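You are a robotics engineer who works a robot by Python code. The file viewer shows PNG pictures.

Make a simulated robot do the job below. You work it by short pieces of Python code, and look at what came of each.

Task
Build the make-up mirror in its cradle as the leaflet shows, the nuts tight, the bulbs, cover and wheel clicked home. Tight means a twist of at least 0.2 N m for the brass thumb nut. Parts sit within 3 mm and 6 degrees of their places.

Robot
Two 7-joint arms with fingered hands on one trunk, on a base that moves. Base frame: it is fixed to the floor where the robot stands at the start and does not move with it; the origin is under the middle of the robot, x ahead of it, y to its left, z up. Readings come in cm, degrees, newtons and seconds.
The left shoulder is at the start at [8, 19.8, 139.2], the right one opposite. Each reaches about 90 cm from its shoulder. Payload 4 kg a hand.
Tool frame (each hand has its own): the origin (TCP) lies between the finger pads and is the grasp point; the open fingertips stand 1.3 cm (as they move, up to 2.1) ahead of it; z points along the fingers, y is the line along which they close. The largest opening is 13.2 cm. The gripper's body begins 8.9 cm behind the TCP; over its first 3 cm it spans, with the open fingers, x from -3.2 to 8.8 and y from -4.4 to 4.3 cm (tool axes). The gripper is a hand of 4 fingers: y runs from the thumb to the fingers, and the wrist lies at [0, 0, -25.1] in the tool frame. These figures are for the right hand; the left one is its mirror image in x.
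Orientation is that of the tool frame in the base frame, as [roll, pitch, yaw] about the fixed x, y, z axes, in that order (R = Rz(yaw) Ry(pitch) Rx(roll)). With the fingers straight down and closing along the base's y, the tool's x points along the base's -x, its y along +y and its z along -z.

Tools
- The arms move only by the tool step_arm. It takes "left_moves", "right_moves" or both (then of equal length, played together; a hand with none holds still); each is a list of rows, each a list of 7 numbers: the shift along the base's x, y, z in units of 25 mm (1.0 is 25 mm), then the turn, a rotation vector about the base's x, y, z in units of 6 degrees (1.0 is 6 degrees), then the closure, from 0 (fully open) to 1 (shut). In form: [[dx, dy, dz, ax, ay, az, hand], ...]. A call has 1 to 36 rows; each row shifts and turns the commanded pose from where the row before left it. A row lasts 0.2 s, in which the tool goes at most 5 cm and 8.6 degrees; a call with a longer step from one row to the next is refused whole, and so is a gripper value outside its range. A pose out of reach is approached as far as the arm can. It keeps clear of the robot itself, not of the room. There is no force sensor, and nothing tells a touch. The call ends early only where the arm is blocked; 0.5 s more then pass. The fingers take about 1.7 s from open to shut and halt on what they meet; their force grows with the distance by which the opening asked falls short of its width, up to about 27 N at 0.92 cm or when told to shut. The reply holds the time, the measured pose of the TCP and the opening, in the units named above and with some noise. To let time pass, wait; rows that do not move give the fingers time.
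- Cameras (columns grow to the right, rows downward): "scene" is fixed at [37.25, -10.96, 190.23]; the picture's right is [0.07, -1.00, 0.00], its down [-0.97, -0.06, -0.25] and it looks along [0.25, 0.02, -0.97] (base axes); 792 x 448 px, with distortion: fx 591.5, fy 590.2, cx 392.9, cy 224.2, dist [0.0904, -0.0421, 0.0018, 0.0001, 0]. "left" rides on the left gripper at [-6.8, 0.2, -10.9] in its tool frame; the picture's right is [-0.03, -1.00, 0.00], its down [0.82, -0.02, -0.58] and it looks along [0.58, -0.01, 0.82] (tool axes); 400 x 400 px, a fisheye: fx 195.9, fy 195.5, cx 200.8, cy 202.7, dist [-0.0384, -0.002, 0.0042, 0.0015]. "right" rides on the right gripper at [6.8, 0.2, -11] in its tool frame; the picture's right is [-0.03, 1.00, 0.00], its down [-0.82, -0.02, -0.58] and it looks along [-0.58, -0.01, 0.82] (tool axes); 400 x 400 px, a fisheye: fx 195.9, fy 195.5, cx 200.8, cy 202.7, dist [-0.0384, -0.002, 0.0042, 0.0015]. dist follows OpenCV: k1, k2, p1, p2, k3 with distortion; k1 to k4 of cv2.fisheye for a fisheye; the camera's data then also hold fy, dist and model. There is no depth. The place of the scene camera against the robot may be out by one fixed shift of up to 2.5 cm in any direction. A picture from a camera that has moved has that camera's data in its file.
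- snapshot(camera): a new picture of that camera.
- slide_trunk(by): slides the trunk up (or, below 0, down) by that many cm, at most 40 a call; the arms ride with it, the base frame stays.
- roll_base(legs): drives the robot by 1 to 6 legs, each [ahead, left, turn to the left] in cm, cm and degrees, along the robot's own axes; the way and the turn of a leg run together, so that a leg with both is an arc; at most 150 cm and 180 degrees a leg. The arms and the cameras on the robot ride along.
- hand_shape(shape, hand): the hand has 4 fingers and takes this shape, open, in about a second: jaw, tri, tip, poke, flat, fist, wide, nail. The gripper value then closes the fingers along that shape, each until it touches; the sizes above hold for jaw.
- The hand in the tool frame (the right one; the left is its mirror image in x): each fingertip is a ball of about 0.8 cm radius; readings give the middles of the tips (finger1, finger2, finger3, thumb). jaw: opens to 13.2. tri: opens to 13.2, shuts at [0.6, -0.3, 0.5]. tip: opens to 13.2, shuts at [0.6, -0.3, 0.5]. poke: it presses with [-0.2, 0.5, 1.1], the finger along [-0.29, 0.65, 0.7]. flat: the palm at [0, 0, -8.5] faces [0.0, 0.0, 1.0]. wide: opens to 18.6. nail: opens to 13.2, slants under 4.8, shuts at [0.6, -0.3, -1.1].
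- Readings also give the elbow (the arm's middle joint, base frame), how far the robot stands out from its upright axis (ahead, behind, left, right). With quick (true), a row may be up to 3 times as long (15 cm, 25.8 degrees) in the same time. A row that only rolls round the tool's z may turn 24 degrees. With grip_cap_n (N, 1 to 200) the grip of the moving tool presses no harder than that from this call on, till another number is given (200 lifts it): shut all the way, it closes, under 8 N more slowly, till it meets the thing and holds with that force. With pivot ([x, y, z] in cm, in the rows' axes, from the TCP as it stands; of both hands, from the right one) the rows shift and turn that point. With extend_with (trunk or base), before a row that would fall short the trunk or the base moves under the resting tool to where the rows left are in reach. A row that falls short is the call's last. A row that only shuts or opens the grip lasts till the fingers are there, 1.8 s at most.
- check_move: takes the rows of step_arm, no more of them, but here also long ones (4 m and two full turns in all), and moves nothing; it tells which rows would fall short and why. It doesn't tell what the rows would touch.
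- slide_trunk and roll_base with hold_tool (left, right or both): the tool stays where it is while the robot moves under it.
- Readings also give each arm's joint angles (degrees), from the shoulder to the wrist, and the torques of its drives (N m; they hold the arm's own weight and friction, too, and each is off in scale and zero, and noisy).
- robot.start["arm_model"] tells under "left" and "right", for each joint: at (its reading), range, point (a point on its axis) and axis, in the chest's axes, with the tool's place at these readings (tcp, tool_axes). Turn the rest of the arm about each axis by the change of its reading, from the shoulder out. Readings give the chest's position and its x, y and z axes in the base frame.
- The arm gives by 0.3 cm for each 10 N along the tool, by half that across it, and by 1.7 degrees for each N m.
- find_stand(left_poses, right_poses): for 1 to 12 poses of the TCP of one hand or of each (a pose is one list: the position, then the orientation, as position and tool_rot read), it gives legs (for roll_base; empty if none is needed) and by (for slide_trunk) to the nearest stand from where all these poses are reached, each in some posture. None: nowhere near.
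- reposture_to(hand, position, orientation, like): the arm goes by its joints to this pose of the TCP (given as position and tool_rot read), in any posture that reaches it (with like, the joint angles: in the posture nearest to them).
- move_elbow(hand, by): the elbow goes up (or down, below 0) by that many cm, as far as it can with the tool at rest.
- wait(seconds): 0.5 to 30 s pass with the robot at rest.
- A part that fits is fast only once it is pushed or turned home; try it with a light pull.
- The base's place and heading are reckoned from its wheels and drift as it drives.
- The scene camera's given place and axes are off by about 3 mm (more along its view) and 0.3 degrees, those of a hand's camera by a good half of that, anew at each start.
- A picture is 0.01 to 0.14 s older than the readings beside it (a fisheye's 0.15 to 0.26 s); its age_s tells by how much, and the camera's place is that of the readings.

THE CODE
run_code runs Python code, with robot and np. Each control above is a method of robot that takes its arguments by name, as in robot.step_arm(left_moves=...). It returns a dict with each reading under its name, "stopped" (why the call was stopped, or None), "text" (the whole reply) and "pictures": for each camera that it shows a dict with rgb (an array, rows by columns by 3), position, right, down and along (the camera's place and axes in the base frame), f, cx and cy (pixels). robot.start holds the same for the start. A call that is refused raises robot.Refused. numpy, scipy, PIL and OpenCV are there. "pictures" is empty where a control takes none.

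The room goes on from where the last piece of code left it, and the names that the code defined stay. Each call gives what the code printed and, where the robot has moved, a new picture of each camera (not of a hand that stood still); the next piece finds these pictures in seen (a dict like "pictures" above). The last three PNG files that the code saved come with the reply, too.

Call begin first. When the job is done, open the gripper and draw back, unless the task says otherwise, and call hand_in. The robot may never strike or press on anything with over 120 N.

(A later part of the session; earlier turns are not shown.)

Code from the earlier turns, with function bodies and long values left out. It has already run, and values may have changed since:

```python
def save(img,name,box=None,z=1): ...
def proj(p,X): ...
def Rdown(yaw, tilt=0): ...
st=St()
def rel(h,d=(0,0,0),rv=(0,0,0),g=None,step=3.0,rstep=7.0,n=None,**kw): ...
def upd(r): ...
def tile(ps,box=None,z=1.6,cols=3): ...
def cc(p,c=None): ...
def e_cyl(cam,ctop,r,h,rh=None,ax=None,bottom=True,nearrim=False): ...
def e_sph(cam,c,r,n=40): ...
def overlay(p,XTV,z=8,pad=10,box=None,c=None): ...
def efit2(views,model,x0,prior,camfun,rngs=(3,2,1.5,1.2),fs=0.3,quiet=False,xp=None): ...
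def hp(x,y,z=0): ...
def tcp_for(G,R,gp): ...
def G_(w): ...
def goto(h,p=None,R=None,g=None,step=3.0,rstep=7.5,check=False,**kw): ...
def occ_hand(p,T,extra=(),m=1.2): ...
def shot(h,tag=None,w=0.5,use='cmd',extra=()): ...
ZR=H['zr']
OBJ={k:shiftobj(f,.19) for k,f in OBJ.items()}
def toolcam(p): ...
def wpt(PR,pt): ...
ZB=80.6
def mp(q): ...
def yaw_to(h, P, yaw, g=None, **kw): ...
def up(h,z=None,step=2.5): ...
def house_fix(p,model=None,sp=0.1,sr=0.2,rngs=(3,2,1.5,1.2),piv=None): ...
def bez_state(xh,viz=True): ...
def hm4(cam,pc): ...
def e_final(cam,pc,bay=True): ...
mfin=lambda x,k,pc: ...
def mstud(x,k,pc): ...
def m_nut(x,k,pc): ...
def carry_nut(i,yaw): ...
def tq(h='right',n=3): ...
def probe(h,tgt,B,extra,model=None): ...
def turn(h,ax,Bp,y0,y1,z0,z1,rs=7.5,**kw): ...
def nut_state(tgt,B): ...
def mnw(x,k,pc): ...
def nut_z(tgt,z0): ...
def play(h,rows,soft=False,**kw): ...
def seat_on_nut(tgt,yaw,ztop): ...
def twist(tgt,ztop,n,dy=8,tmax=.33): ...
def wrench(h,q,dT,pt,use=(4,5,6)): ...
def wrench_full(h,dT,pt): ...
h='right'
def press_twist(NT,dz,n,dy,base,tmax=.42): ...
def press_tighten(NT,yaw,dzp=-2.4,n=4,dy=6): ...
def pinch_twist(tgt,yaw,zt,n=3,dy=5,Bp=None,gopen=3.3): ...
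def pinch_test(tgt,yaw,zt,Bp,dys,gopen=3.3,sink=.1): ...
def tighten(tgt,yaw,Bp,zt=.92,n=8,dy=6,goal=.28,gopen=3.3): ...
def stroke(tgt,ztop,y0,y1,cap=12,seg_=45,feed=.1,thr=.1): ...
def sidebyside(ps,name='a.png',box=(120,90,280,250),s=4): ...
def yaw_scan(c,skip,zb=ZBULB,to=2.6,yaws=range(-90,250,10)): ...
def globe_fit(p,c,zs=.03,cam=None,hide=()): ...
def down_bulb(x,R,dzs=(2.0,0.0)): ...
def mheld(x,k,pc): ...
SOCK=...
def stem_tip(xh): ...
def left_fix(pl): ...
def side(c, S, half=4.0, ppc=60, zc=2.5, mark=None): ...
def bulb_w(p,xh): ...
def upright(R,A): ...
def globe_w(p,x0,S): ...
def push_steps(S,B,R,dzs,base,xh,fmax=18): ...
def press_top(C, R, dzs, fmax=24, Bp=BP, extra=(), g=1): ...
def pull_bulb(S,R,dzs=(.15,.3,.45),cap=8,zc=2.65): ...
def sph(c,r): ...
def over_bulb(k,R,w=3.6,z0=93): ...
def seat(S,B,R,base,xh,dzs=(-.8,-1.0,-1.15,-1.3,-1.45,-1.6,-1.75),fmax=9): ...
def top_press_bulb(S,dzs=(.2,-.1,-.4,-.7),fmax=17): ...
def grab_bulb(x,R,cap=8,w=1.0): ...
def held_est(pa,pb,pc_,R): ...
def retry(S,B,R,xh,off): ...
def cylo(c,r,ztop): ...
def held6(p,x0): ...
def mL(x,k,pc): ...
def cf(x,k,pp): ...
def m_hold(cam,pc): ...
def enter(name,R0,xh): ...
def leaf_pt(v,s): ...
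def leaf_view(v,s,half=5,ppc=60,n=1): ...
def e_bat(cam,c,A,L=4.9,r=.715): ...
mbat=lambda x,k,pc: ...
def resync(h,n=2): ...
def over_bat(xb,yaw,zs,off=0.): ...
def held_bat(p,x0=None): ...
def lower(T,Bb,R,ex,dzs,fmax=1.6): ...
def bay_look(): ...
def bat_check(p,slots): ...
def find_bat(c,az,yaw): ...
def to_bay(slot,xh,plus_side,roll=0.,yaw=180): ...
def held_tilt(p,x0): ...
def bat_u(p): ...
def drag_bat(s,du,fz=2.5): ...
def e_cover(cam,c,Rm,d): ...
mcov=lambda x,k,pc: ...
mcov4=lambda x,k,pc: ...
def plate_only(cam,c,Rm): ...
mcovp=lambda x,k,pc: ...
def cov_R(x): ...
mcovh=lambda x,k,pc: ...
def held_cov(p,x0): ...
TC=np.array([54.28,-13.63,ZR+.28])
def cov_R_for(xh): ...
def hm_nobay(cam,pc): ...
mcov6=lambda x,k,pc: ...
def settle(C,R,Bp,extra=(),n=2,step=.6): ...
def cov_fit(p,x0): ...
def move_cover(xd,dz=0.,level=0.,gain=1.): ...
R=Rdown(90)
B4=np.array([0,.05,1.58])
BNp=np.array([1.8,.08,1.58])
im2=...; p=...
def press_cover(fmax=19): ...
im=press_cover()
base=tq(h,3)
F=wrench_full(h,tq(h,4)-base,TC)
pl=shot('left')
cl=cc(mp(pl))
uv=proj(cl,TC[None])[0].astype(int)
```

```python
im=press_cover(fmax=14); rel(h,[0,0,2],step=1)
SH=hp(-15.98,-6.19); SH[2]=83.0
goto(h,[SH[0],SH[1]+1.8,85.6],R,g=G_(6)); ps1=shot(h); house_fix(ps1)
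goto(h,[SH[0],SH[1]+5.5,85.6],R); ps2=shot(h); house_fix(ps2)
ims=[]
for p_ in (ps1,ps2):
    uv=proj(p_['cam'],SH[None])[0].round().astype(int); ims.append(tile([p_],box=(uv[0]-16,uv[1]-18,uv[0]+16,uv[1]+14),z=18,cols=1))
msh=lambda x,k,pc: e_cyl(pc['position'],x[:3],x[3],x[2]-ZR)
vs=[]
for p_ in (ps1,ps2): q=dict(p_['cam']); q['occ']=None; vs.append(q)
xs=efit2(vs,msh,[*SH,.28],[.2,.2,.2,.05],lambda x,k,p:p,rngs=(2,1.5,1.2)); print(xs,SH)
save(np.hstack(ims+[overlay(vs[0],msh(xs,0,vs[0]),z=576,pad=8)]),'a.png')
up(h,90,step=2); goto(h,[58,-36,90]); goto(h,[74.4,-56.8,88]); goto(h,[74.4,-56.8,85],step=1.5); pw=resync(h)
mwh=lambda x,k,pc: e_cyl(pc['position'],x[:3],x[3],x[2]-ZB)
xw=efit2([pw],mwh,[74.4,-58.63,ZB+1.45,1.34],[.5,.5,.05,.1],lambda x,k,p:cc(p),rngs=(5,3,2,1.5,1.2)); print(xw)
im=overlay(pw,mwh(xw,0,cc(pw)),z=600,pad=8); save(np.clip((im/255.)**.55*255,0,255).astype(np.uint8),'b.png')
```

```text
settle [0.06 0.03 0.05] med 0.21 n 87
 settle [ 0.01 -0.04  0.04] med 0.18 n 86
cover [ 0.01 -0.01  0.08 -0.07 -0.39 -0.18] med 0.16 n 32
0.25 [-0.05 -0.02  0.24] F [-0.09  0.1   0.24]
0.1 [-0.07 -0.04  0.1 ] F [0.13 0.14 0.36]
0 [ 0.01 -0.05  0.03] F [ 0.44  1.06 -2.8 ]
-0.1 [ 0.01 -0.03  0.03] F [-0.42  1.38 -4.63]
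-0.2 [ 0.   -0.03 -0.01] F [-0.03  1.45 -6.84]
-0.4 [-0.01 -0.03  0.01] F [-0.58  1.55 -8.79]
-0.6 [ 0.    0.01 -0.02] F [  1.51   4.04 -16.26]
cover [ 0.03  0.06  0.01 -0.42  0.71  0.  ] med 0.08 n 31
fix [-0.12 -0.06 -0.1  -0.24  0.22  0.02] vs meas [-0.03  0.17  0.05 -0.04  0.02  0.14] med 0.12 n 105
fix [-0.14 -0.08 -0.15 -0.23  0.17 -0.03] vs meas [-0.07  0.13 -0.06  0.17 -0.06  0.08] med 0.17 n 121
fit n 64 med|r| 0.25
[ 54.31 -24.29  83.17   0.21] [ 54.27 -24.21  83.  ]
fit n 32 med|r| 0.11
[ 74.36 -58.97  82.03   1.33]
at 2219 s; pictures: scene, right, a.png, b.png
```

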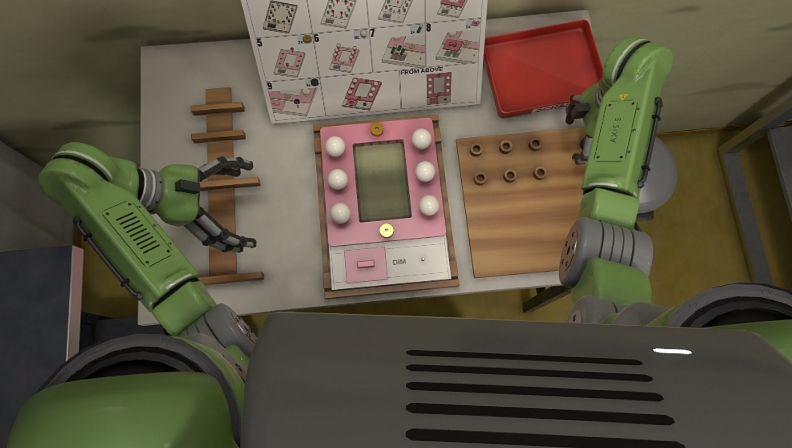

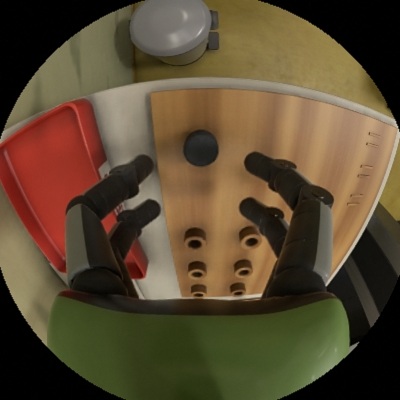

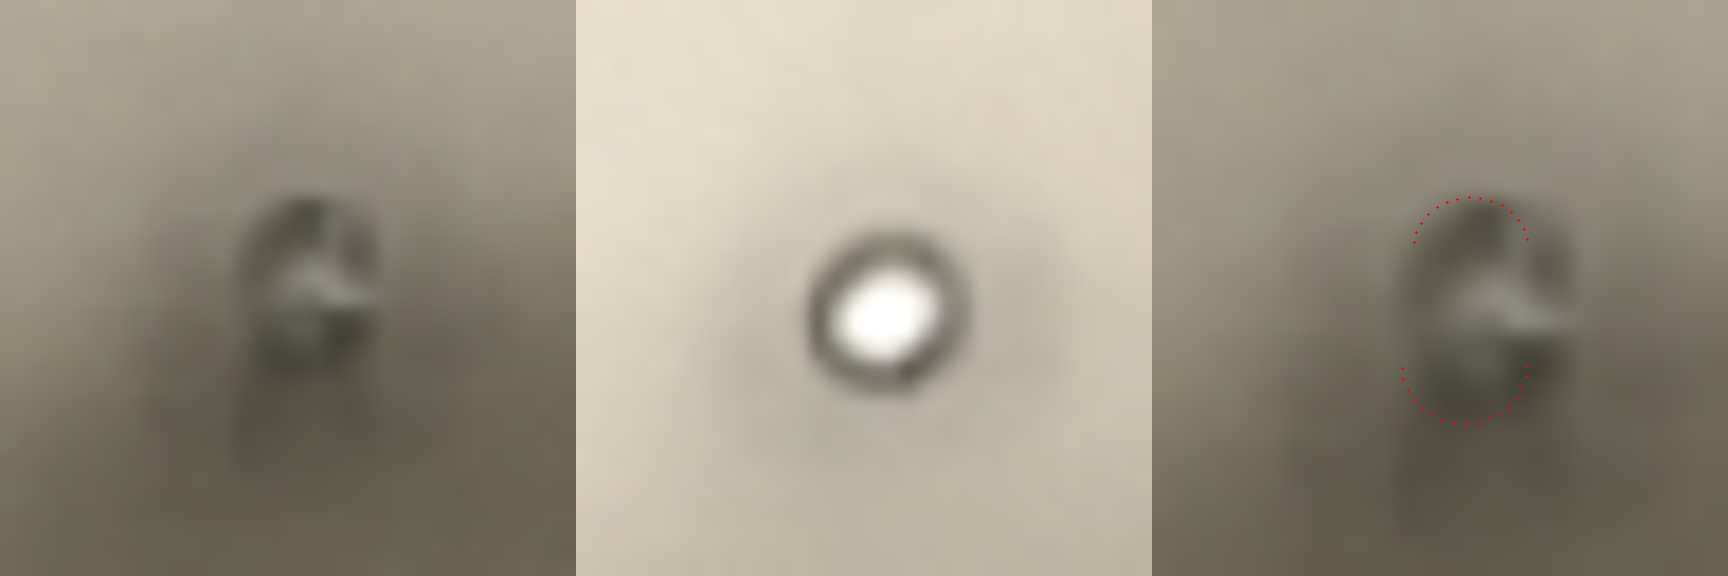

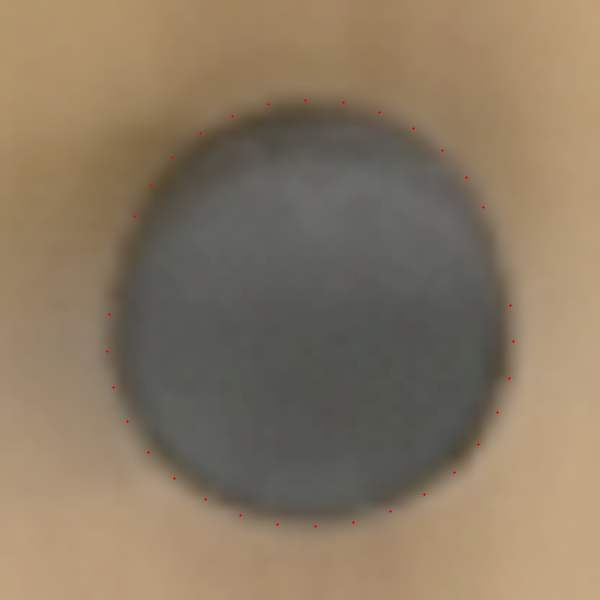

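```python
for k,q in enumerate(vs):
    x=efit2([q],msh,[54.21,-24.3,82.95,.3],[.2,.2,.1,.005],lambda x,k,p:p,rngs=(1.5,1.2,1.2),quiet=True); print(k,x,st.med)
xs=efit2(vs,msh,[54.21,-24.3,82.95,.3],[.2,.2,.2,.01],lambda x,k,p:p,rngs=(1.5,1.2,1.2)); print(xs)
save(np.hstack([overlay(v,msh(xs,0,v),z=576,pad=8) for v in vs]),'b.png')
xw[2:]=[ZB+1.45,1.33]; gp=np.array([1.82,.05,0]); rel(h,g=G_(3.8)); base=tq(h,2)
for z in (84,82.9,82.45,82.3):
    goto(h,tcp_for([xw[0],xw[1],z],R,gp),R,step=.6); p=shot(h)
    xn=efit2([p],mwh,xw,[.3,.3,.01,.01],lambda x,k,p:cc(p),rngs=(3,2,1.5,1.2),quiet=True); F=wrench_full(h,tq(h,1)-base,st.cmd[h][0]); print(z,xn,'med %.2f n %d'%(st.med,st.n),p['dev'][:3],'F',F[:3]); xw[:2]=xn[:2]
    if F[2]<-1.5: break
save(overlay(p,mwh(xn,0,cc(p)),z=700,pad=20),'a.png')
```

```text
0 [ 54.24 -24.21  82.75   0.3 ] 0.1594620460065551
1 [ 54.23 -24.23  82.93   0.3 ] 0.11804500450885227
fit n 64 med|r| 0.16
[ 54.24 -24.21  82.7    0.31]
84 [ 74.35 -59.01  82.05   1.32] med 0.15 n 32 [0.06 0.07 0.07] F [-0.24 -0.08  0.32]
82.9 [ 74.43 -58.92  82.05   1.33] med 0.15 n 32 [-0.05  0.01  0.03] F [ 0.09  0.02 -0.29]
82.45 [ 74.39 -58.95  82.05   1.33] med 0.10 n 32 [-0.01  0.07  0.12] F [ 0.08 -0.03  0.2 ]
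82.3 [ 74.37 -58.86  82.05   1.33] med 0.18 n 32 [ 0.04 -0.05 -0.05] F [ 0.14  0.01 -0.01]
at 2229 s; pictures: scene, right, b.png, a.png
```

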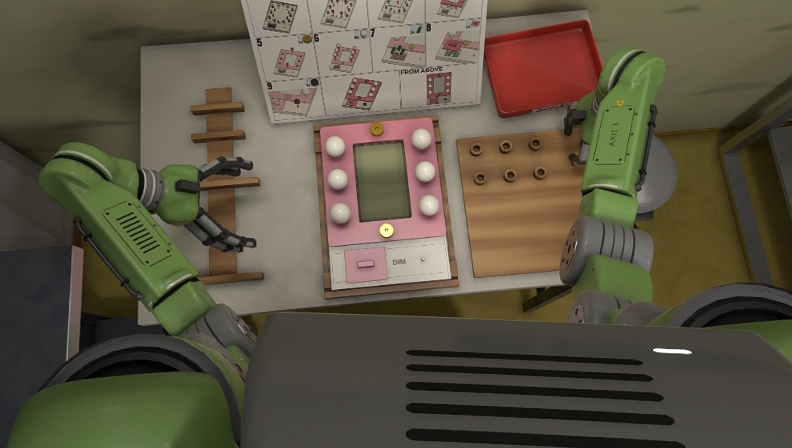

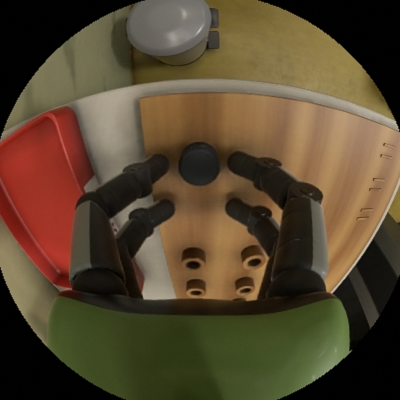

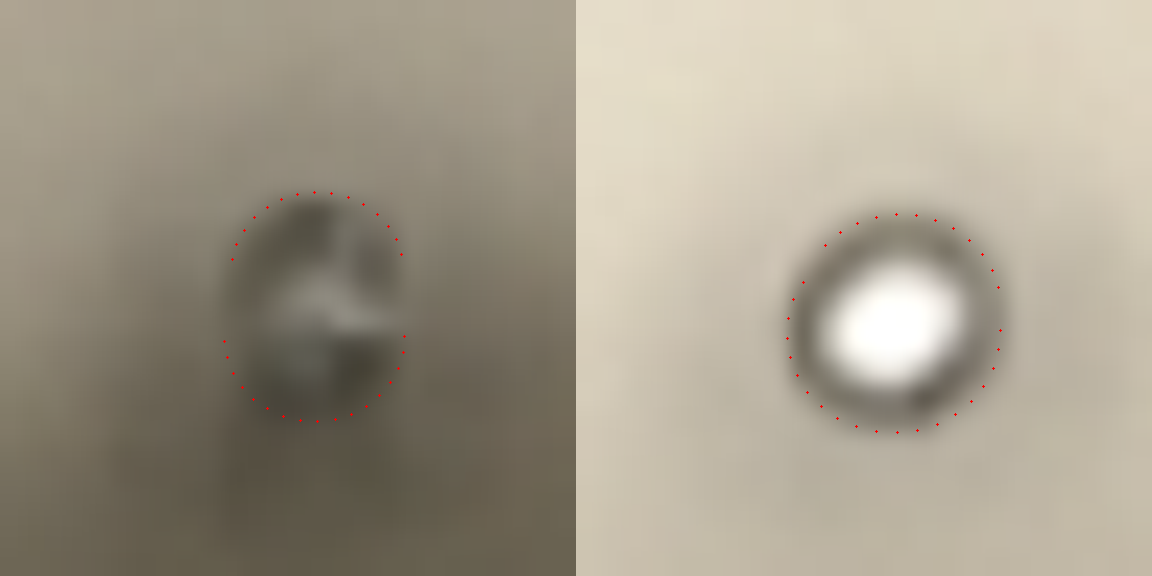

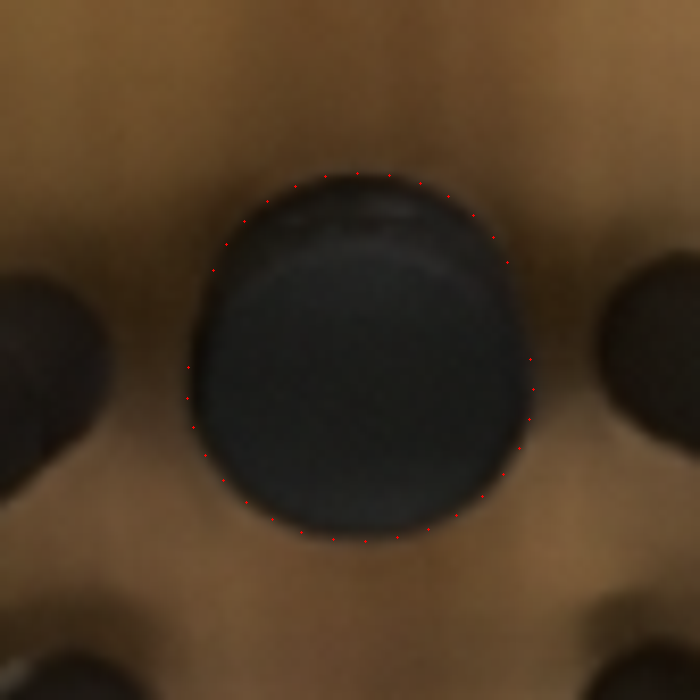

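```python
SH=np.array([54.24,-24.21,ZR])
def mwheel(x,k,pc):
    A=-np.array([x[3],x[4],1.]); return e_cyl(pc['position'],x[:3],1.33,1.43,ax=A)
def held_wheel(p,x0):
    q=toolcam(p); q['occ']=occ_hand(p,p['tips'],(),m=1.0)
    x=efit2([q],mwheel,x0,[.3,.3,.04,.03,.02],lambda x,k,p:p,rngs=(3,2,1.5,1.2),quiet=True); print('held',x,'med %.2f n %d'%(st.med,st.n),p['tips'][:,1])
    im=overlay(q,mwheel(x,0,q),z=500,box=(165,128,235,198)); return x,np.clip((im/255.)**.55*255,0,255).astype(np.uint8)
goto(h,tcp_for([xw[0],xw[1],82.27],R,gp),R,step=.3); pa=shot(h); xa,im0=held_wheel(pa,[1.82,.05,.22,0,0])
rel(h,g=1,grip_cap_n=8); pb=shot(h); xb_,im1=held_wheel(pb,xa)
rel(h,[0,0,1.6],step=.5); pc_=shot(h,w=2); xh,im2=held_wheel(pc_,xb_); save(np.hstack([im0,im1,im2]),'a.png')
```

```text
held [ 1.78 -0.02  0.22 -0.01 -0.  ] med 0.11 n 32 [ 2.6   2.64 -2.68 -2.64]
held [ 1.77  0.04  0.22 -0.01 -0.01] med 0.13 n 26 [ 2.05  0.83 -0.8  -2.06]
held [ 1.75  0.02  0.18  0.01 -0.01] med 0.13 n 25 [ 1.93  0.63 -0.47 -1.86]
at 2234 s; pictures: scene, right, a.png
```

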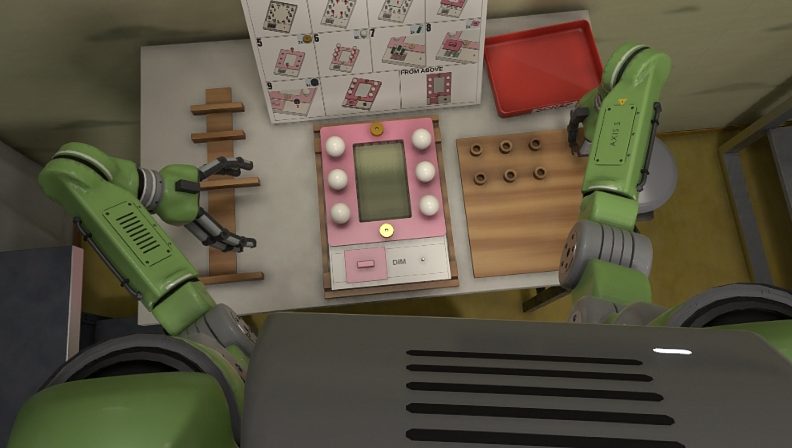

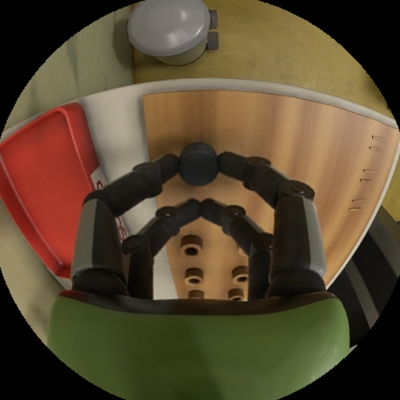

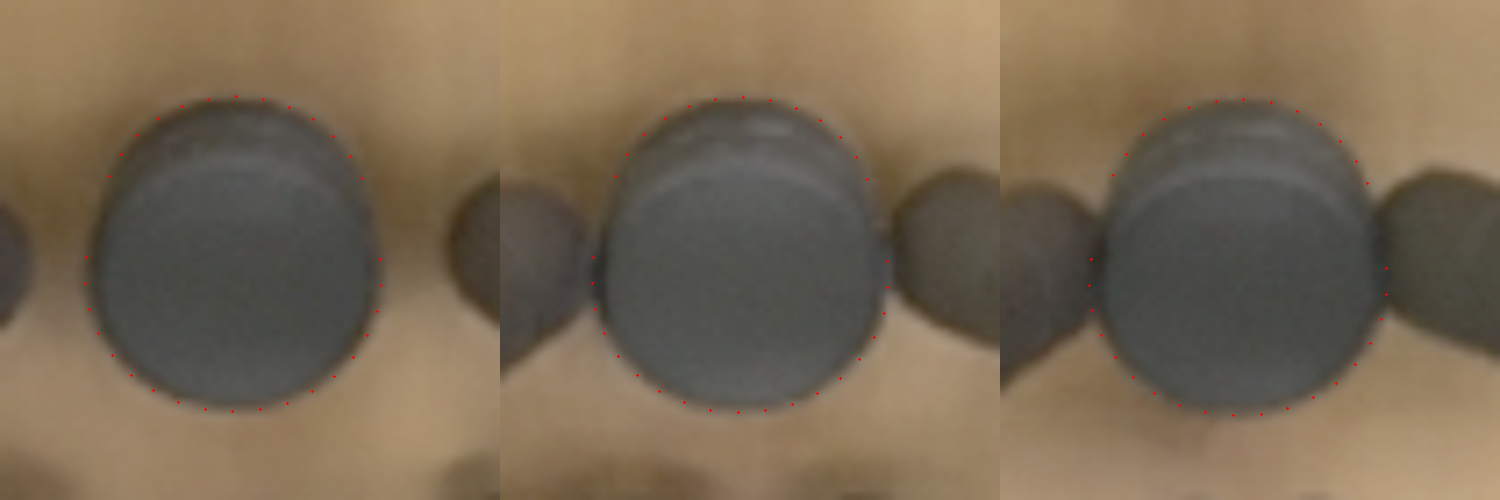

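```python
OBJ.pop('wheel')
up(h,87,step=1); goto(h,[58,-48,87],step=2); goto(h,[54.24,-38,87],step=2)
Bw=np.array([1.76,.03,1.63]); P=tcp_for(SH+[0,0,2.6],R,Bw); goto(h,[P[0],P[1],87],R,step=2)
exw=[(1.76,0,.5,1.5),(1.76,0,1.3,1.5)]
p=settle(SH+[0,0,2.6],R,Bw,extra=exw); x2,im0=held_wheel(p,xh)
p=settle(SH+[0,0,1.4],R,Bw,extra=exw,n=3,step=.4); x2,im1=held_wheel(p,xh)
pl=shot('left'); cl=cc(mp(pl)); uv=proj(cl,SH[None]+[0,0,1])[0].astype(int); save(np.rot90(tile([pl],box=(uv[0]-30,uv[1]-20,uv[0]+30,uv[1]+20),z=15,cols=1),2).copy(),'b.png'); save(np.hstack([im0,im1]),'a.png')
```

```text
settle [-0.2   0.1   0.17] med 0.20 n 103
 settle [-0.09  0.04  0.09] med 0.17 n 104
held [ 1.75  0.02  0.19  0.01 -0.01] med 0.15 n 25 [ 1.93  0.63 -0.47 -1.86]
 settle [ 0.06 -0.12  0.04] med 0.20 n 102
 settle [-0.05 -0.04  0.01] med 0.16 n 102
 settle [ 0.05  0.03 -0.05] med 0.17 n 102
held [ 1.77  0.03  0.2  -0.01 -0.02] med 0.18 n 25 [ 1.93  0.63 -0.47 -1.86]
at 2249 s; pictures: scene, right, b.png, a.png
```

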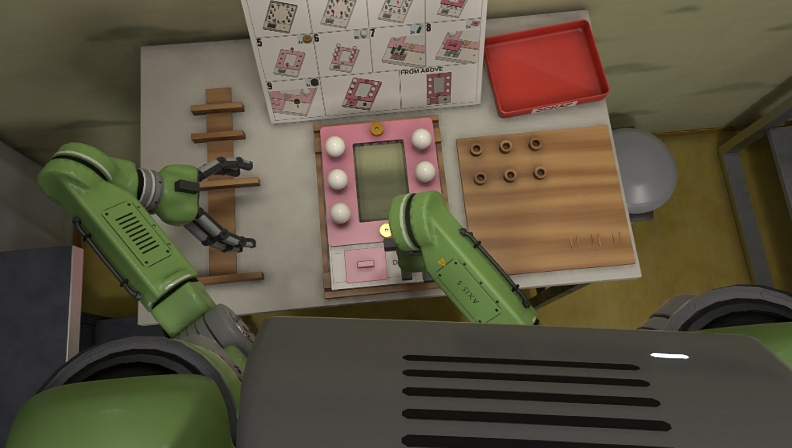

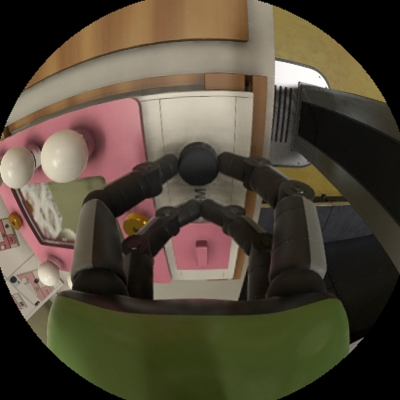

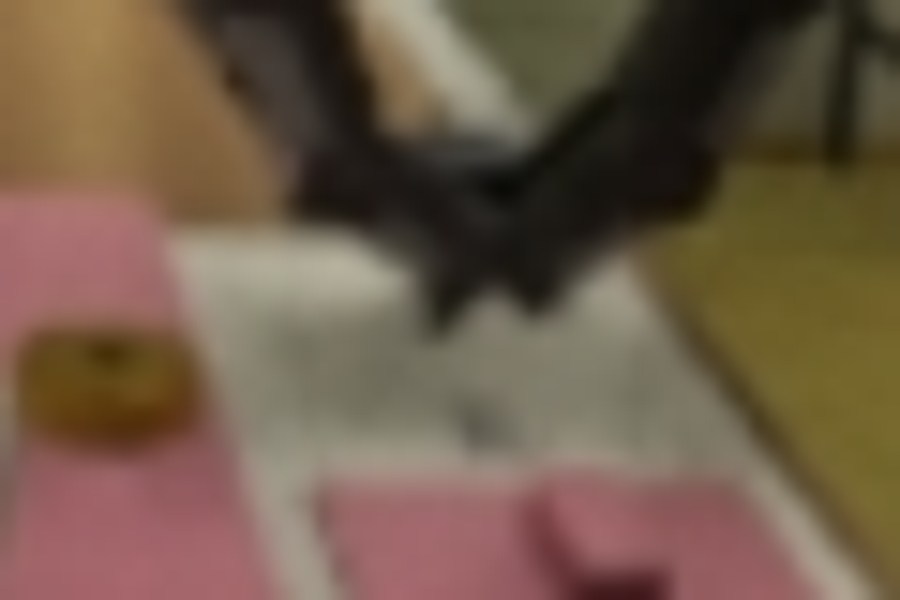

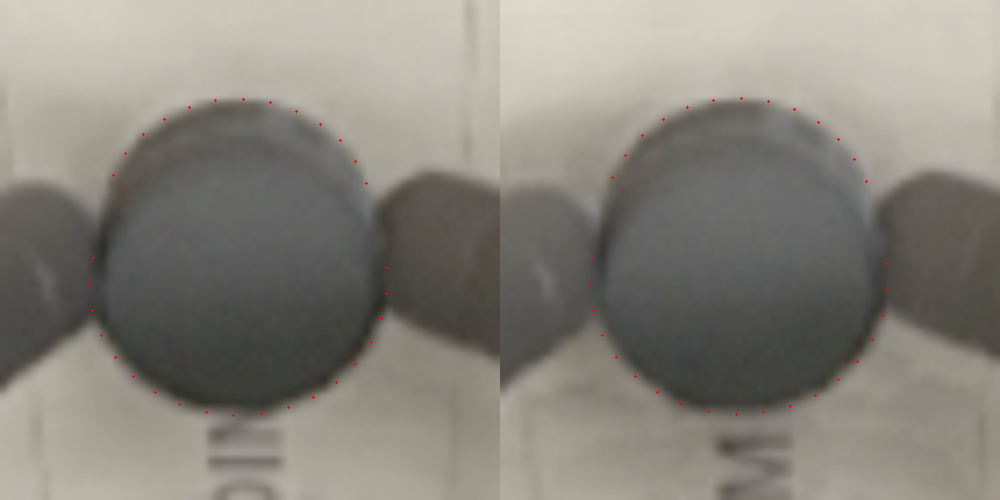

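```python
Bw=np.array([1.76,.01,1.63])
p=settle(SH+[0,0,1.1],R,Bw,extra=exw,n=2,step=.3)
p,e,dz=lower(SH,Bw,R,exw,[.9,.75,.6,.45,.3,.15,0,-.1],fmax=2.5)
x2,im=held_wheel(p,xh); save(im,'a.png')
```

```text
settle [-0.08 -0.01  0.05] med 0.18 n 107
 settle [ 0.02 -0.05 -0.09] med 0.19 n 101
0.9 at [0.01 0.07 0.9 ] F [ 0.01  0.12 -0.15] med 0.16
0.75 at [0.06 0.09 0.81] F [ 0.16  0.12 -0.22] med 0.16
0.6 at [0.05 0.16 0.64] F [-0.07  0.1  -0.37] med 0.18
0.45 at [0.07 0.11 0.51] F [ 0.22  0.21 -2.03] med 0.17
0.3 at [ 0.11 -0.26  0.53] F [ 1.56  0.2  -3.62] med 0.17
held [ 1.74  0.03  0.14  0.03 -0.01] med 0.11 n 23 [ 1.53  0.39 -0.36 -1.65]
at 2261 s; pictures: scene, right, a.png
```

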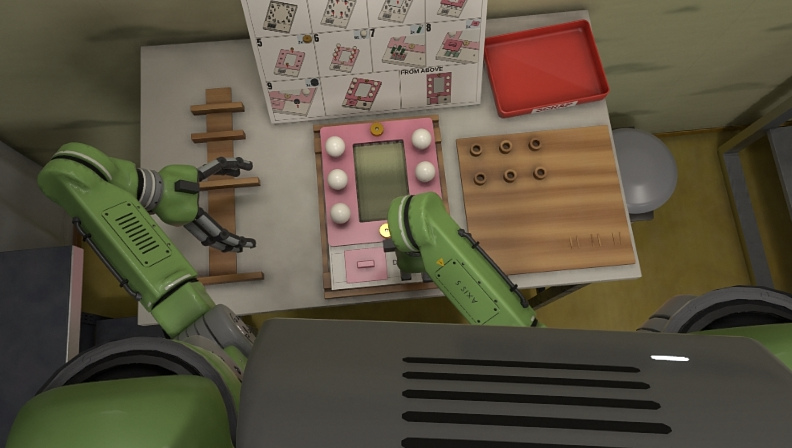

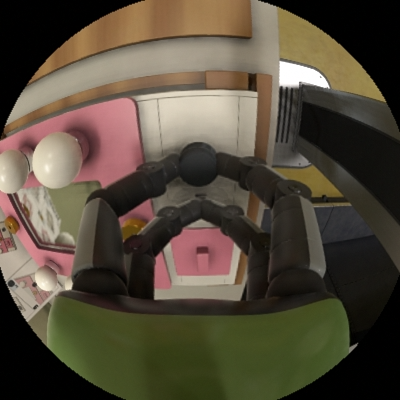

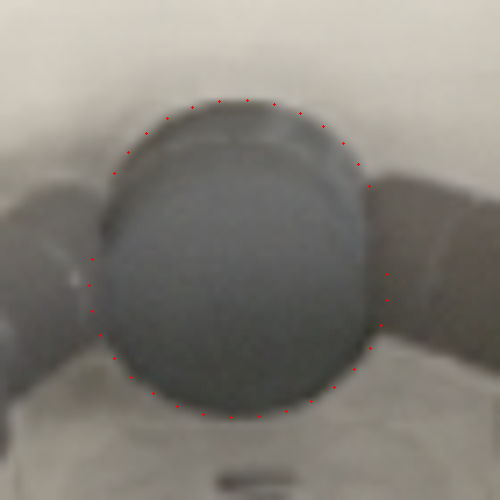

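```python
goto(h,tcp_for(SH+[0,0,.6],R,Bw),R,step=.2); base=tq(h,2); p,e,c=probe(h,SH,Bw,exw); print('eased',e,p['tips'][:,1],p['d'])
rel(h,[-.07,-.1,0]); p,e,c=probe(h,SH,Bw,exw); print('shifted',e,wrench_full(h,tq(h,1)-base,SH)[:3],p['tips'][:,1])
for k in range(4):
    rel(h,[0,0,-.12]); p,e,c=probe(h,SH,Bw,exw); F=wrench_full(h,tq(h,1)-base,SH); print(k,e,F[:3],p['tips'][:,1])
    if F[2]<-2.5: break
x2,im=held_wheel(p,xh); save(im,'a.png')
```

```text
eased [ 0.04 -0.34  0.66] [ 1.53  0.39 -0.36 -1.65] [ 0.05 -0.13 -0.03  0.39  0.15  0.01]
shifted [-0.   -0.04  0.66] [-0.05 -0.13  0.24] [ 1.53  0.39 -0.36 -1.65]
0 [-0.01 -0.05  0.51] [-0.44 -0.03 -0.61] [ 1.53  0.39 -0.22 -1.65]
1 [-0.02 -0.05  0.38] [-0.72 -0.36 -0.46] [ 1.53  0.39 -0.22 -1.65]
2 [-0.03 -0.02  0.29] [-1.23 -0.57  0.52] [ 1.53  0.39 -0.22 -1.65]
3 [-0.02 -0.02  0.25] [-0.97 -0.41 -0.18] [ 1.53  0.39 -0.22 -1.65]
held [ 1.74  0.03  0.2  -0.01 -0.02] med 0.20 n 22 [ 1.53  0.39 -0.22 -1.65]
at 2270 s; pictures: scene, a.png
```

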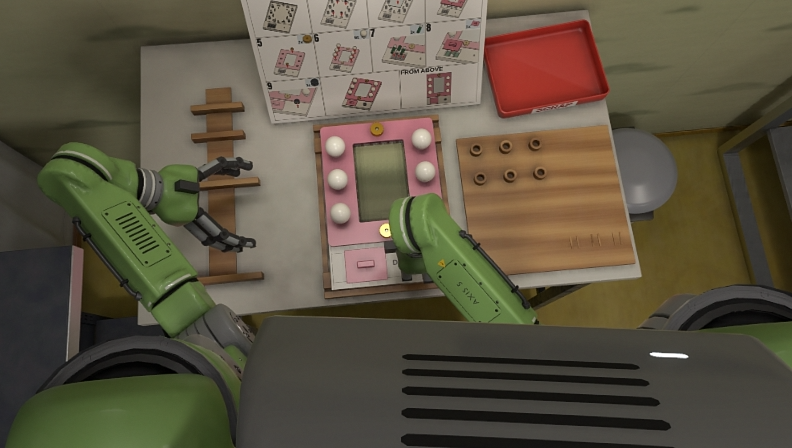

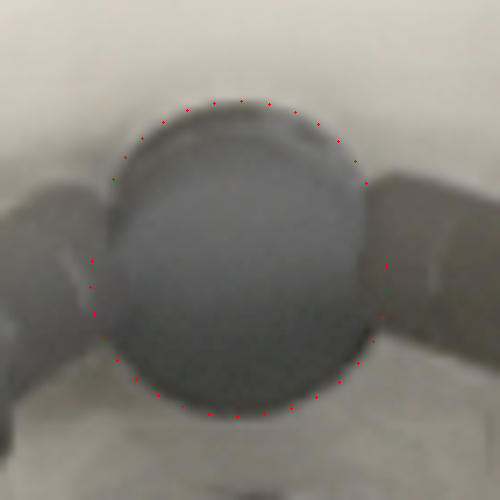

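```python
for k in range(4):
    rel(h,[0,0,-.12]); p,e,c=probe(h,SH,Bw,exw); F=wrench_full(h,tq(h,1)-base,SH); print(k,e,F[:3],p['tips'][:,1])
    if F[2]<-2.5: break
rel(h,[0,0,.08]); rel(h,g=G_(3.7)); rel(h,[0,0,1.2],step=.5)
def wheel_w(ps):
    vs=[]
    for p_ in ps: q=dict(p_['cam']); q['occ']=occ_hand(p_,p_['tips'],()); vs.append(q)
    m=lambda x,k,pc: e_cyl(pc['position'],x[:3],1.33,1.43,ax=np.array([x[3],x[4],1.]))
    x=efit2(vs,m,[SH[0],SH[1],ZR+1.5,0,0],[.3,.3,.3,.1,.1],lambda x,k,p:p,rngs=(3,2,1.5,1.2)); print('wheel',x-np.r_[SH,0,0],st.sd)
    im=np.hstack([overlay(v,m(x,0,v),z=500,pad=10) for v in vs]); return x,np.clip((im/255.)**.6*255,0,255).astype(np.uint8)
pw1=shot(h,extra=[(1.8,0,2,1.6)]); house_fix(pw1); rel(h,[0,0,1.5]); rel(h,[0,-5.5,0],g=G_(6)); pw2=shot(h); house_fix(pw2)
x,im=wheel_w([pw1,pw2]); save(im,'a.png')
pl=shot('left'); cl=cc(mp(pl)); uv=proj(cl,SH[None]+[0,0,1])[0].astype(int); save(np.rot90(tile([pl],box=(uv[0]-30,uv[1]-20,uv[0]+30,uv[1]+20),z=15,cols=1),2).copy(),'b.png')
```

```text
0 [-0.04 -0.04  0.05] [-1.31 -0.91  0.19] [ 1.53  0.39 -0.22 -1.65]
1 [-0.03  0.02 -0.07] [-1.11 -0.   -0.15] [ 1.53  0.39 -0.22 -1.65]
2 [-0.02 -0.   -0.11] [-0.9  -0.03 -2.38] [ 1.53  0.39 -0.22 -1.65]
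3 [-0.02  0.   -0.15] [-2.08  0.11 -4.86] [ 1.53  0.39 -0.26 -1.65]
fix [-0.03  0.08  0.04 -0.19  0.12 -0.01] vs meas [ 0.03  0.1  -0.05  0.06 -0.06  0.16] med 0.18 n 110
fix [-0.02  0.14  0.07 -0.19  0.24 -0.09] vs meas [-0.09  0.2  -0.04  0.07  0.08 -0.01] med 0.18 n 93
fit n 64 med|r| 0.19
wheel [-0.03 -0.01  1.42 -0.01 -0.02] [0.01 0.03 0.02 0.01 0.02]
at 2282 s; pictures: scene, right, a.png, b.png
```

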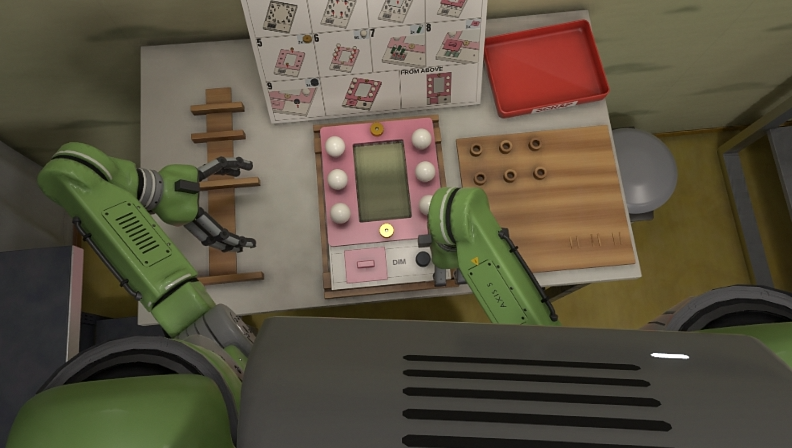

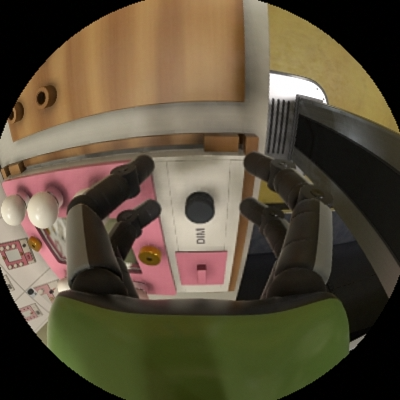

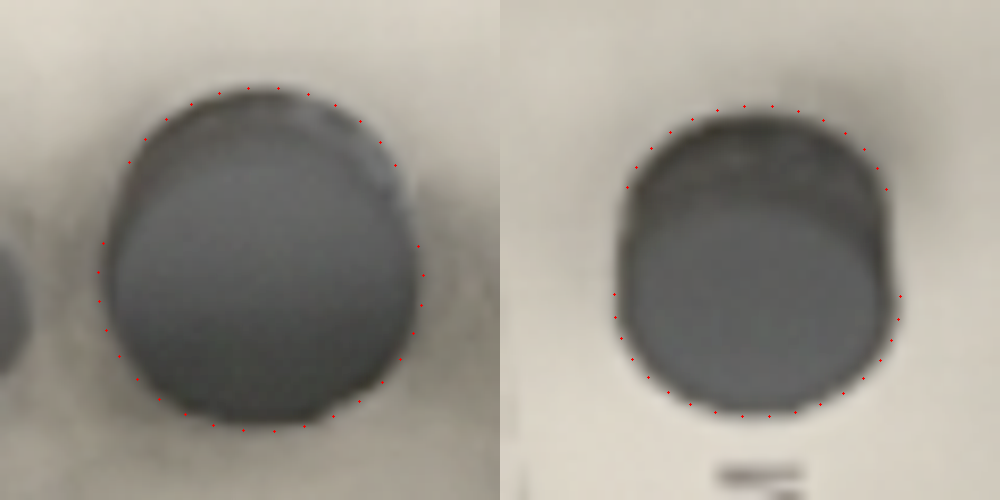

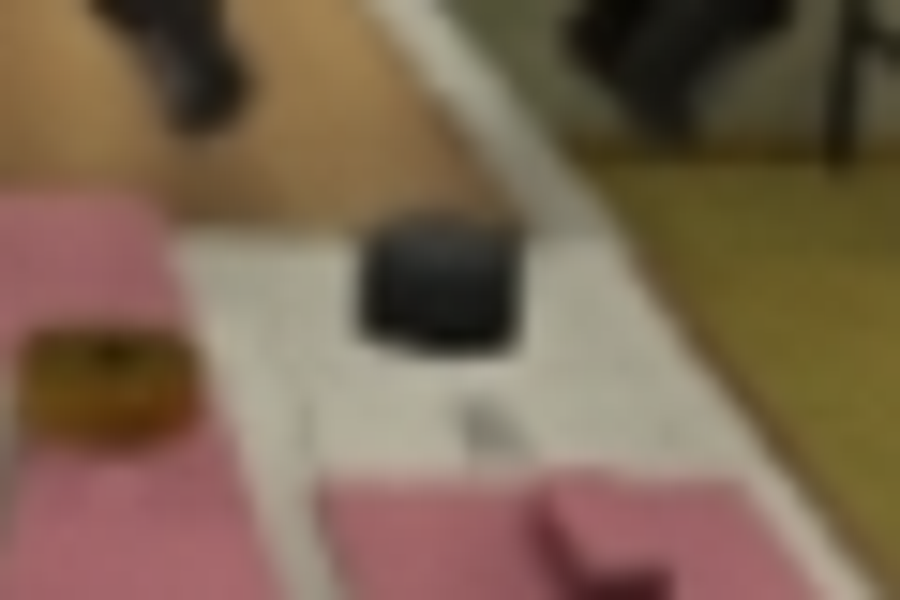

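```python
WT=SH+[0,0,1.43]
def press_wheel(fmax=17):
    goto(h,tcp_for(WT+[0,0,1.5],R,[1.8,.1,1.55]),R,step=1.2); rel(h,g=1,grip_cap_n=200); T=np.array(st.r['right_fingertips'])
    Bp=np.array([1.8,T[[0,3],1].mean(),1.55]); settle(WT+[0,0,.5],R,Bp,extra=[(1.8,0,2.7,1.6)]); base=tq(h,2)
    for dz in (.15,0,-.15,-.3,-.5,-.7,-.9,-1.1):
        goto(h,tcp_for(WT+[0,0,dz],R,Bp),R,step=.2); p,e,c=probe(h,WT,Bp,[(1.8,0,2.3,1.6)]); F=wrench_full(h,tq(h,1)-base,WT); print(dz,e,'F',F[:3])
        if F[2]<-fmax: break
    goto(h,tcp_for(WT+[0,0,1.0],R,Bp),R,step=.5)
press_wheel()
rel(h,g=G_(3.7)); Bg=np.array([1.8,.05,1.58]); settle(SH+[0,0,1.0],R,Bg,extra=[(1.8,0,1.9,1.6)]); settle(SH+[0,0,.12],R,Bg,extra=exw,n=1,step=.4); base=tq(h,3)
rel(h,g=1,grip_cap_n=8); F=wrench_full(h,tq(h,2)-base,SH); print('grip',F[:3],np.array(st.r['right_fingertips'])[:,1])
for k in range(7):
    if F[2]>1.8: break
    rel(h,[0,0,.05]); F=wrench_full(h,tq(h,3)-base,SH); print('pull',k,'F',F[:3],np.array(st.r['right_fingertips'])[:,1])
F=wrench_full(h,tq(h,4)-base,SH); p,e,c=probe(h,SH,Bg,exw); print('held',F[:3],e); x2,im=held_wheel(p,[1.8,.05,.25,0,0]); print('wheel top',wpt(p['true'],x2[:3])-SH)
goto(h,tcp_for(SH+[0,0,.1],R,Bg),R,step=.2); rel(h,g=G_(3.7)); rel(h,[0,0,2.2],step=.6)
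```

```text
settle [-0.01  0.05  0.15] med 0.12 n 98
 settle [ 0.07  0.03 -0.  ] med 0.16 n 98
0.15 [-0.02 -0.    0.21] F [ 0.6  -0.04 -3.16]
0 [-0.02  0.01  0.17] F [ 1.06  2.1  -6.21]
-0.15 [-0.03  0.01  0.16] F [ 1.51  1.16 -7.9 ]
-0.3 [-0.06  0.02  0.12] F [  2.83   2.24 -14.78]
-0.5 [-0.04  0.02  0.13] F [  4.4    2.63 -17.61]
 settle [-0.15 -0.03 -0.06] med 0.17 n 109
 settle [-0.03  0.06  0.05] med 0.18 n 103
 settle [ 0.06 -0.07 -0.02] med 0.19 n 106
grip [ 0.1  -0.24  0.06] [ 2.07  0.68 -0.41 -1.83]
pull 0 F [-0.26 -0.43  1.14] [ 2.07  0.68 -0.41 -1.83]
pull 1 F [-0.43 -0.56  0.98] [ 2.07  0.68 -0.41 -1.83]
pull 2 F [-0.43 -0.83  3.59] [ 1.85  0.68 -0.41 -1.83]
held [-0.32 -0.83  3.01] [ 0.03 -0.02  0.11]
held [ 1.8   0.11  0.28 -0.03 -0.01] med 0.18 n 25 [ 1.85  0.68 -0.41 -1.83]
wheel top [-0.03 -0.01  1.41]
at 2320 s; pictures: scene, right
```

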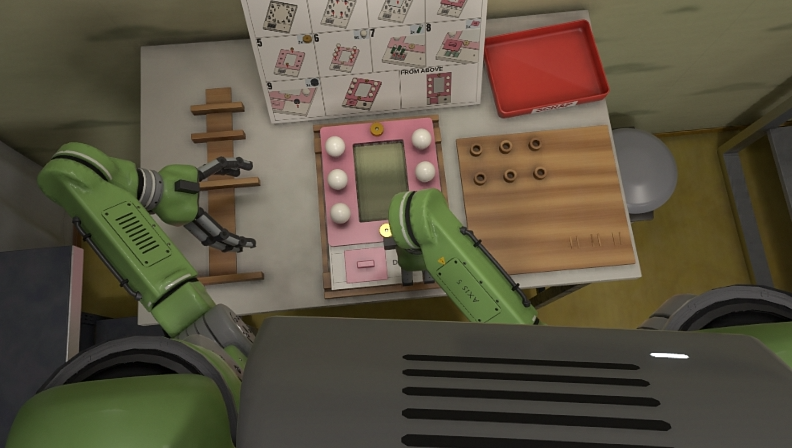

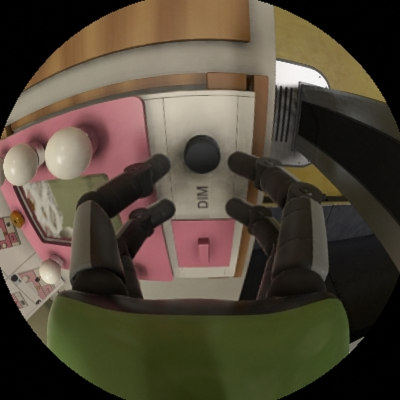

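```python
press_wheel(fmax=12)
up(h,92,step=1.5); rel(h,g=G_(9)); yaw_to(h,[58,-18,95],135); yaw_to(h,[61,-18,97],180); pf=shot(h); house_fix(pf)
q=dict(pf['cam']); q['occ']=pf['occ']
for k,S_ in SOCK.items():
    m=lambda x,k,pc: (lambda X,T,v:(X,T,(X[:,2]-x[2])>-.8))(*e_sph(pc['position'],x[:3],1.9,48))
    x=efit2([q],m,S_+[0,0,2.75],[.3,.3,.03],lambda x,k,p:p,rngs=(3,2,1.5,1.2),quiet=True); print(k,x-S_,'med %.2f n %d'%(st.med,st.n))
save(tile([pf],box=(70,0,330,260),z=4,cols=1),'a.png')
pl=shot('left'); save(np.rot90(tile([pl],box=(115,130,295,225),z=7,cols=1),2).copy(),'b.png')
```

```text
settle [0.18 0.03 0.01] med 0.16 n 98
 settle [0.03 0.01 0.03] med 0.20 n 98
0.15 [-0.08  0.04  0.2 ] F [ 0.76 -0.37 -1.62]
0 [-0.09  0.04  0.15] F [ 1.55  0.15 -6.33]
-0.15 [-0.1   0.05  0.15] F [ 1.77  2.83 -9.84]
-0.3 [-0.1   0.05  0.13] F [  4.06   3.94 -15.01]
fix [-0.07 -0.11 -0.42 -0.22  0.22 -0.13] vs meas [-0.08  0.09 -0.1   0.02  0.33  0.04] med 0.32 n 109
FL [-0.13 -0.1   2.72] med 0.23 n 41
ML [-0.06 -0.07  2.7 ] med 0.30 n 48
NL [-0.04 -0.07  2.71] med 0.30 n 48
FR [-0.15  0.01  2.73] med 0.30 n 38
MR [-0.06 -0.    2.71] med 0.20 n 48
NR [-0.05  0.01  2.71] med 0.29 n 48
at 2339 s; pictures: scene, right, a.png, b.png
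```

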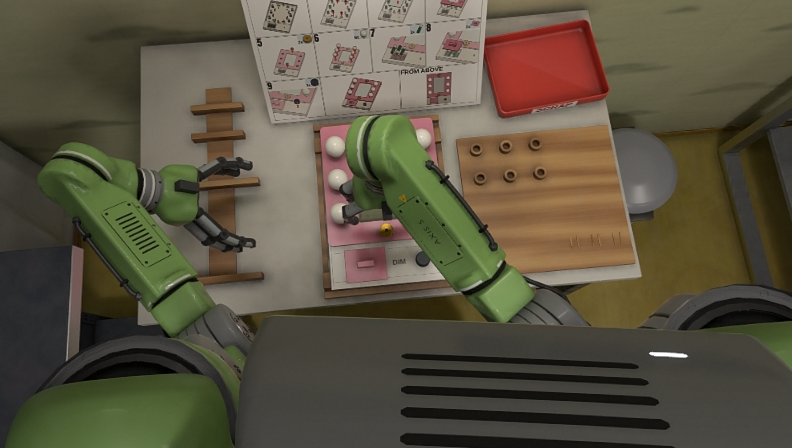

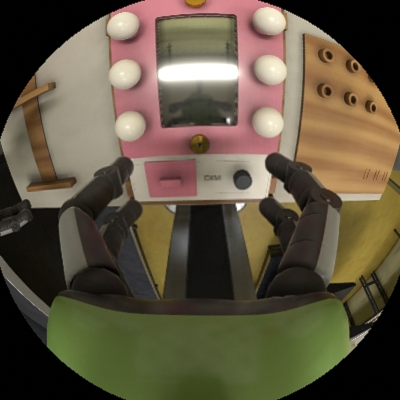

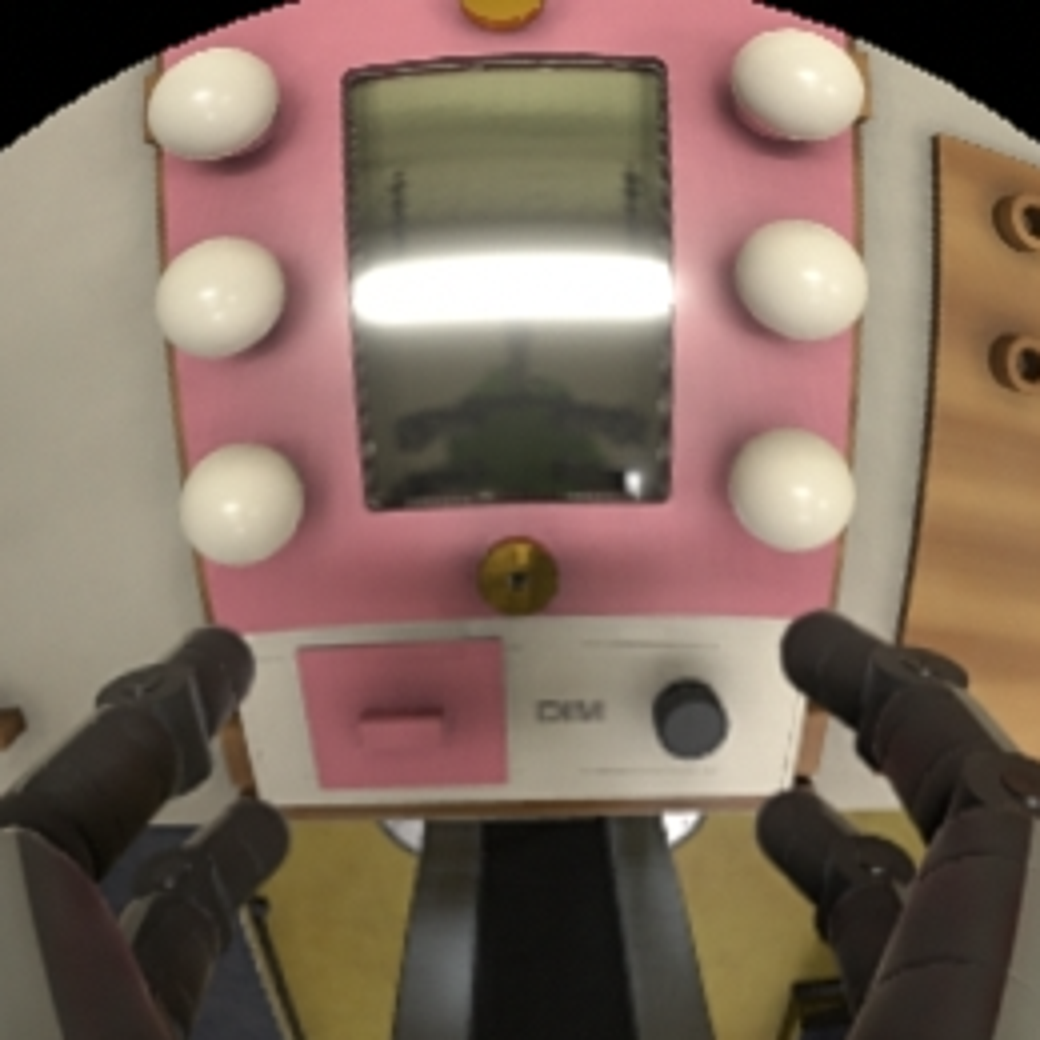

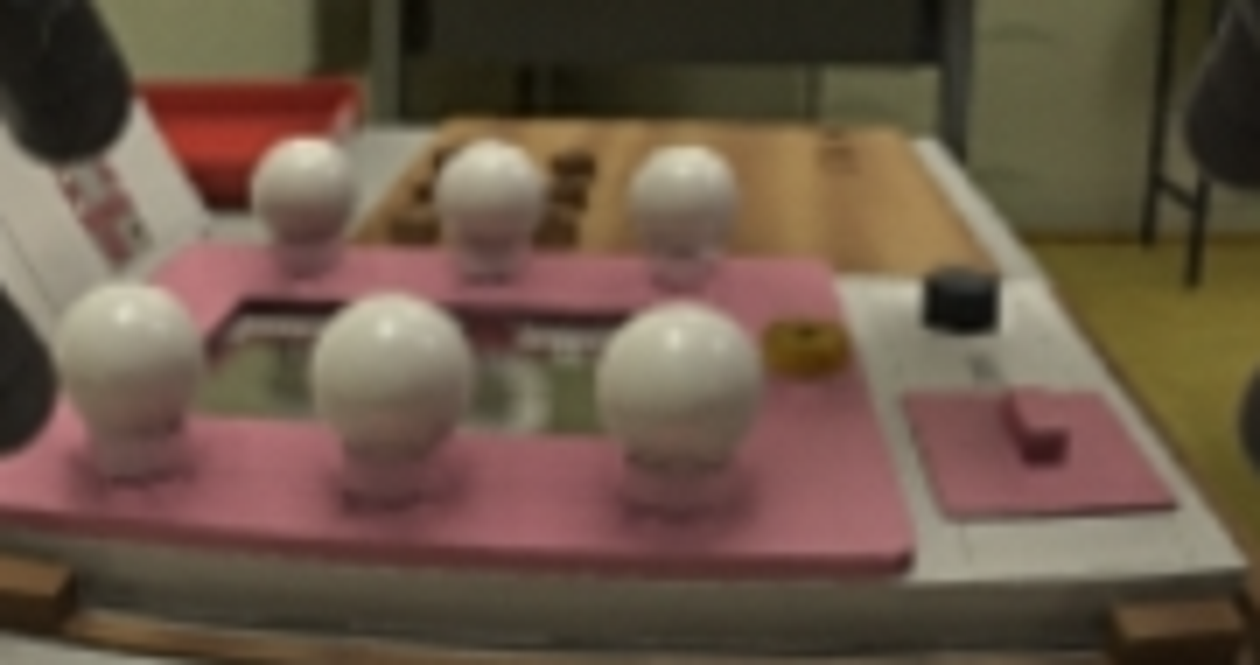

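```python
yaw_to(h,[64,-45,100],120,g=0); goto('left',[62,16,101],g=0); upd(robot.wait(seconds=2))
print(st.r['right_position'],st.r['left_position'],st.r['right_grip_width'],st.r['left_grip_width'])
s=robot.snapshot(camera='scene')['pictures']['scene']['rgb']; s0=robot.start['pictures']['scene']['rgb']
save(np.vstack([s0,s]),'a.png')
```

```text
[70.22, -34.52, 99.9] [58.72, 25.38, 100.92] 13.2 13.2
at 2346 s; pictures: scene, right, left, a.png
```

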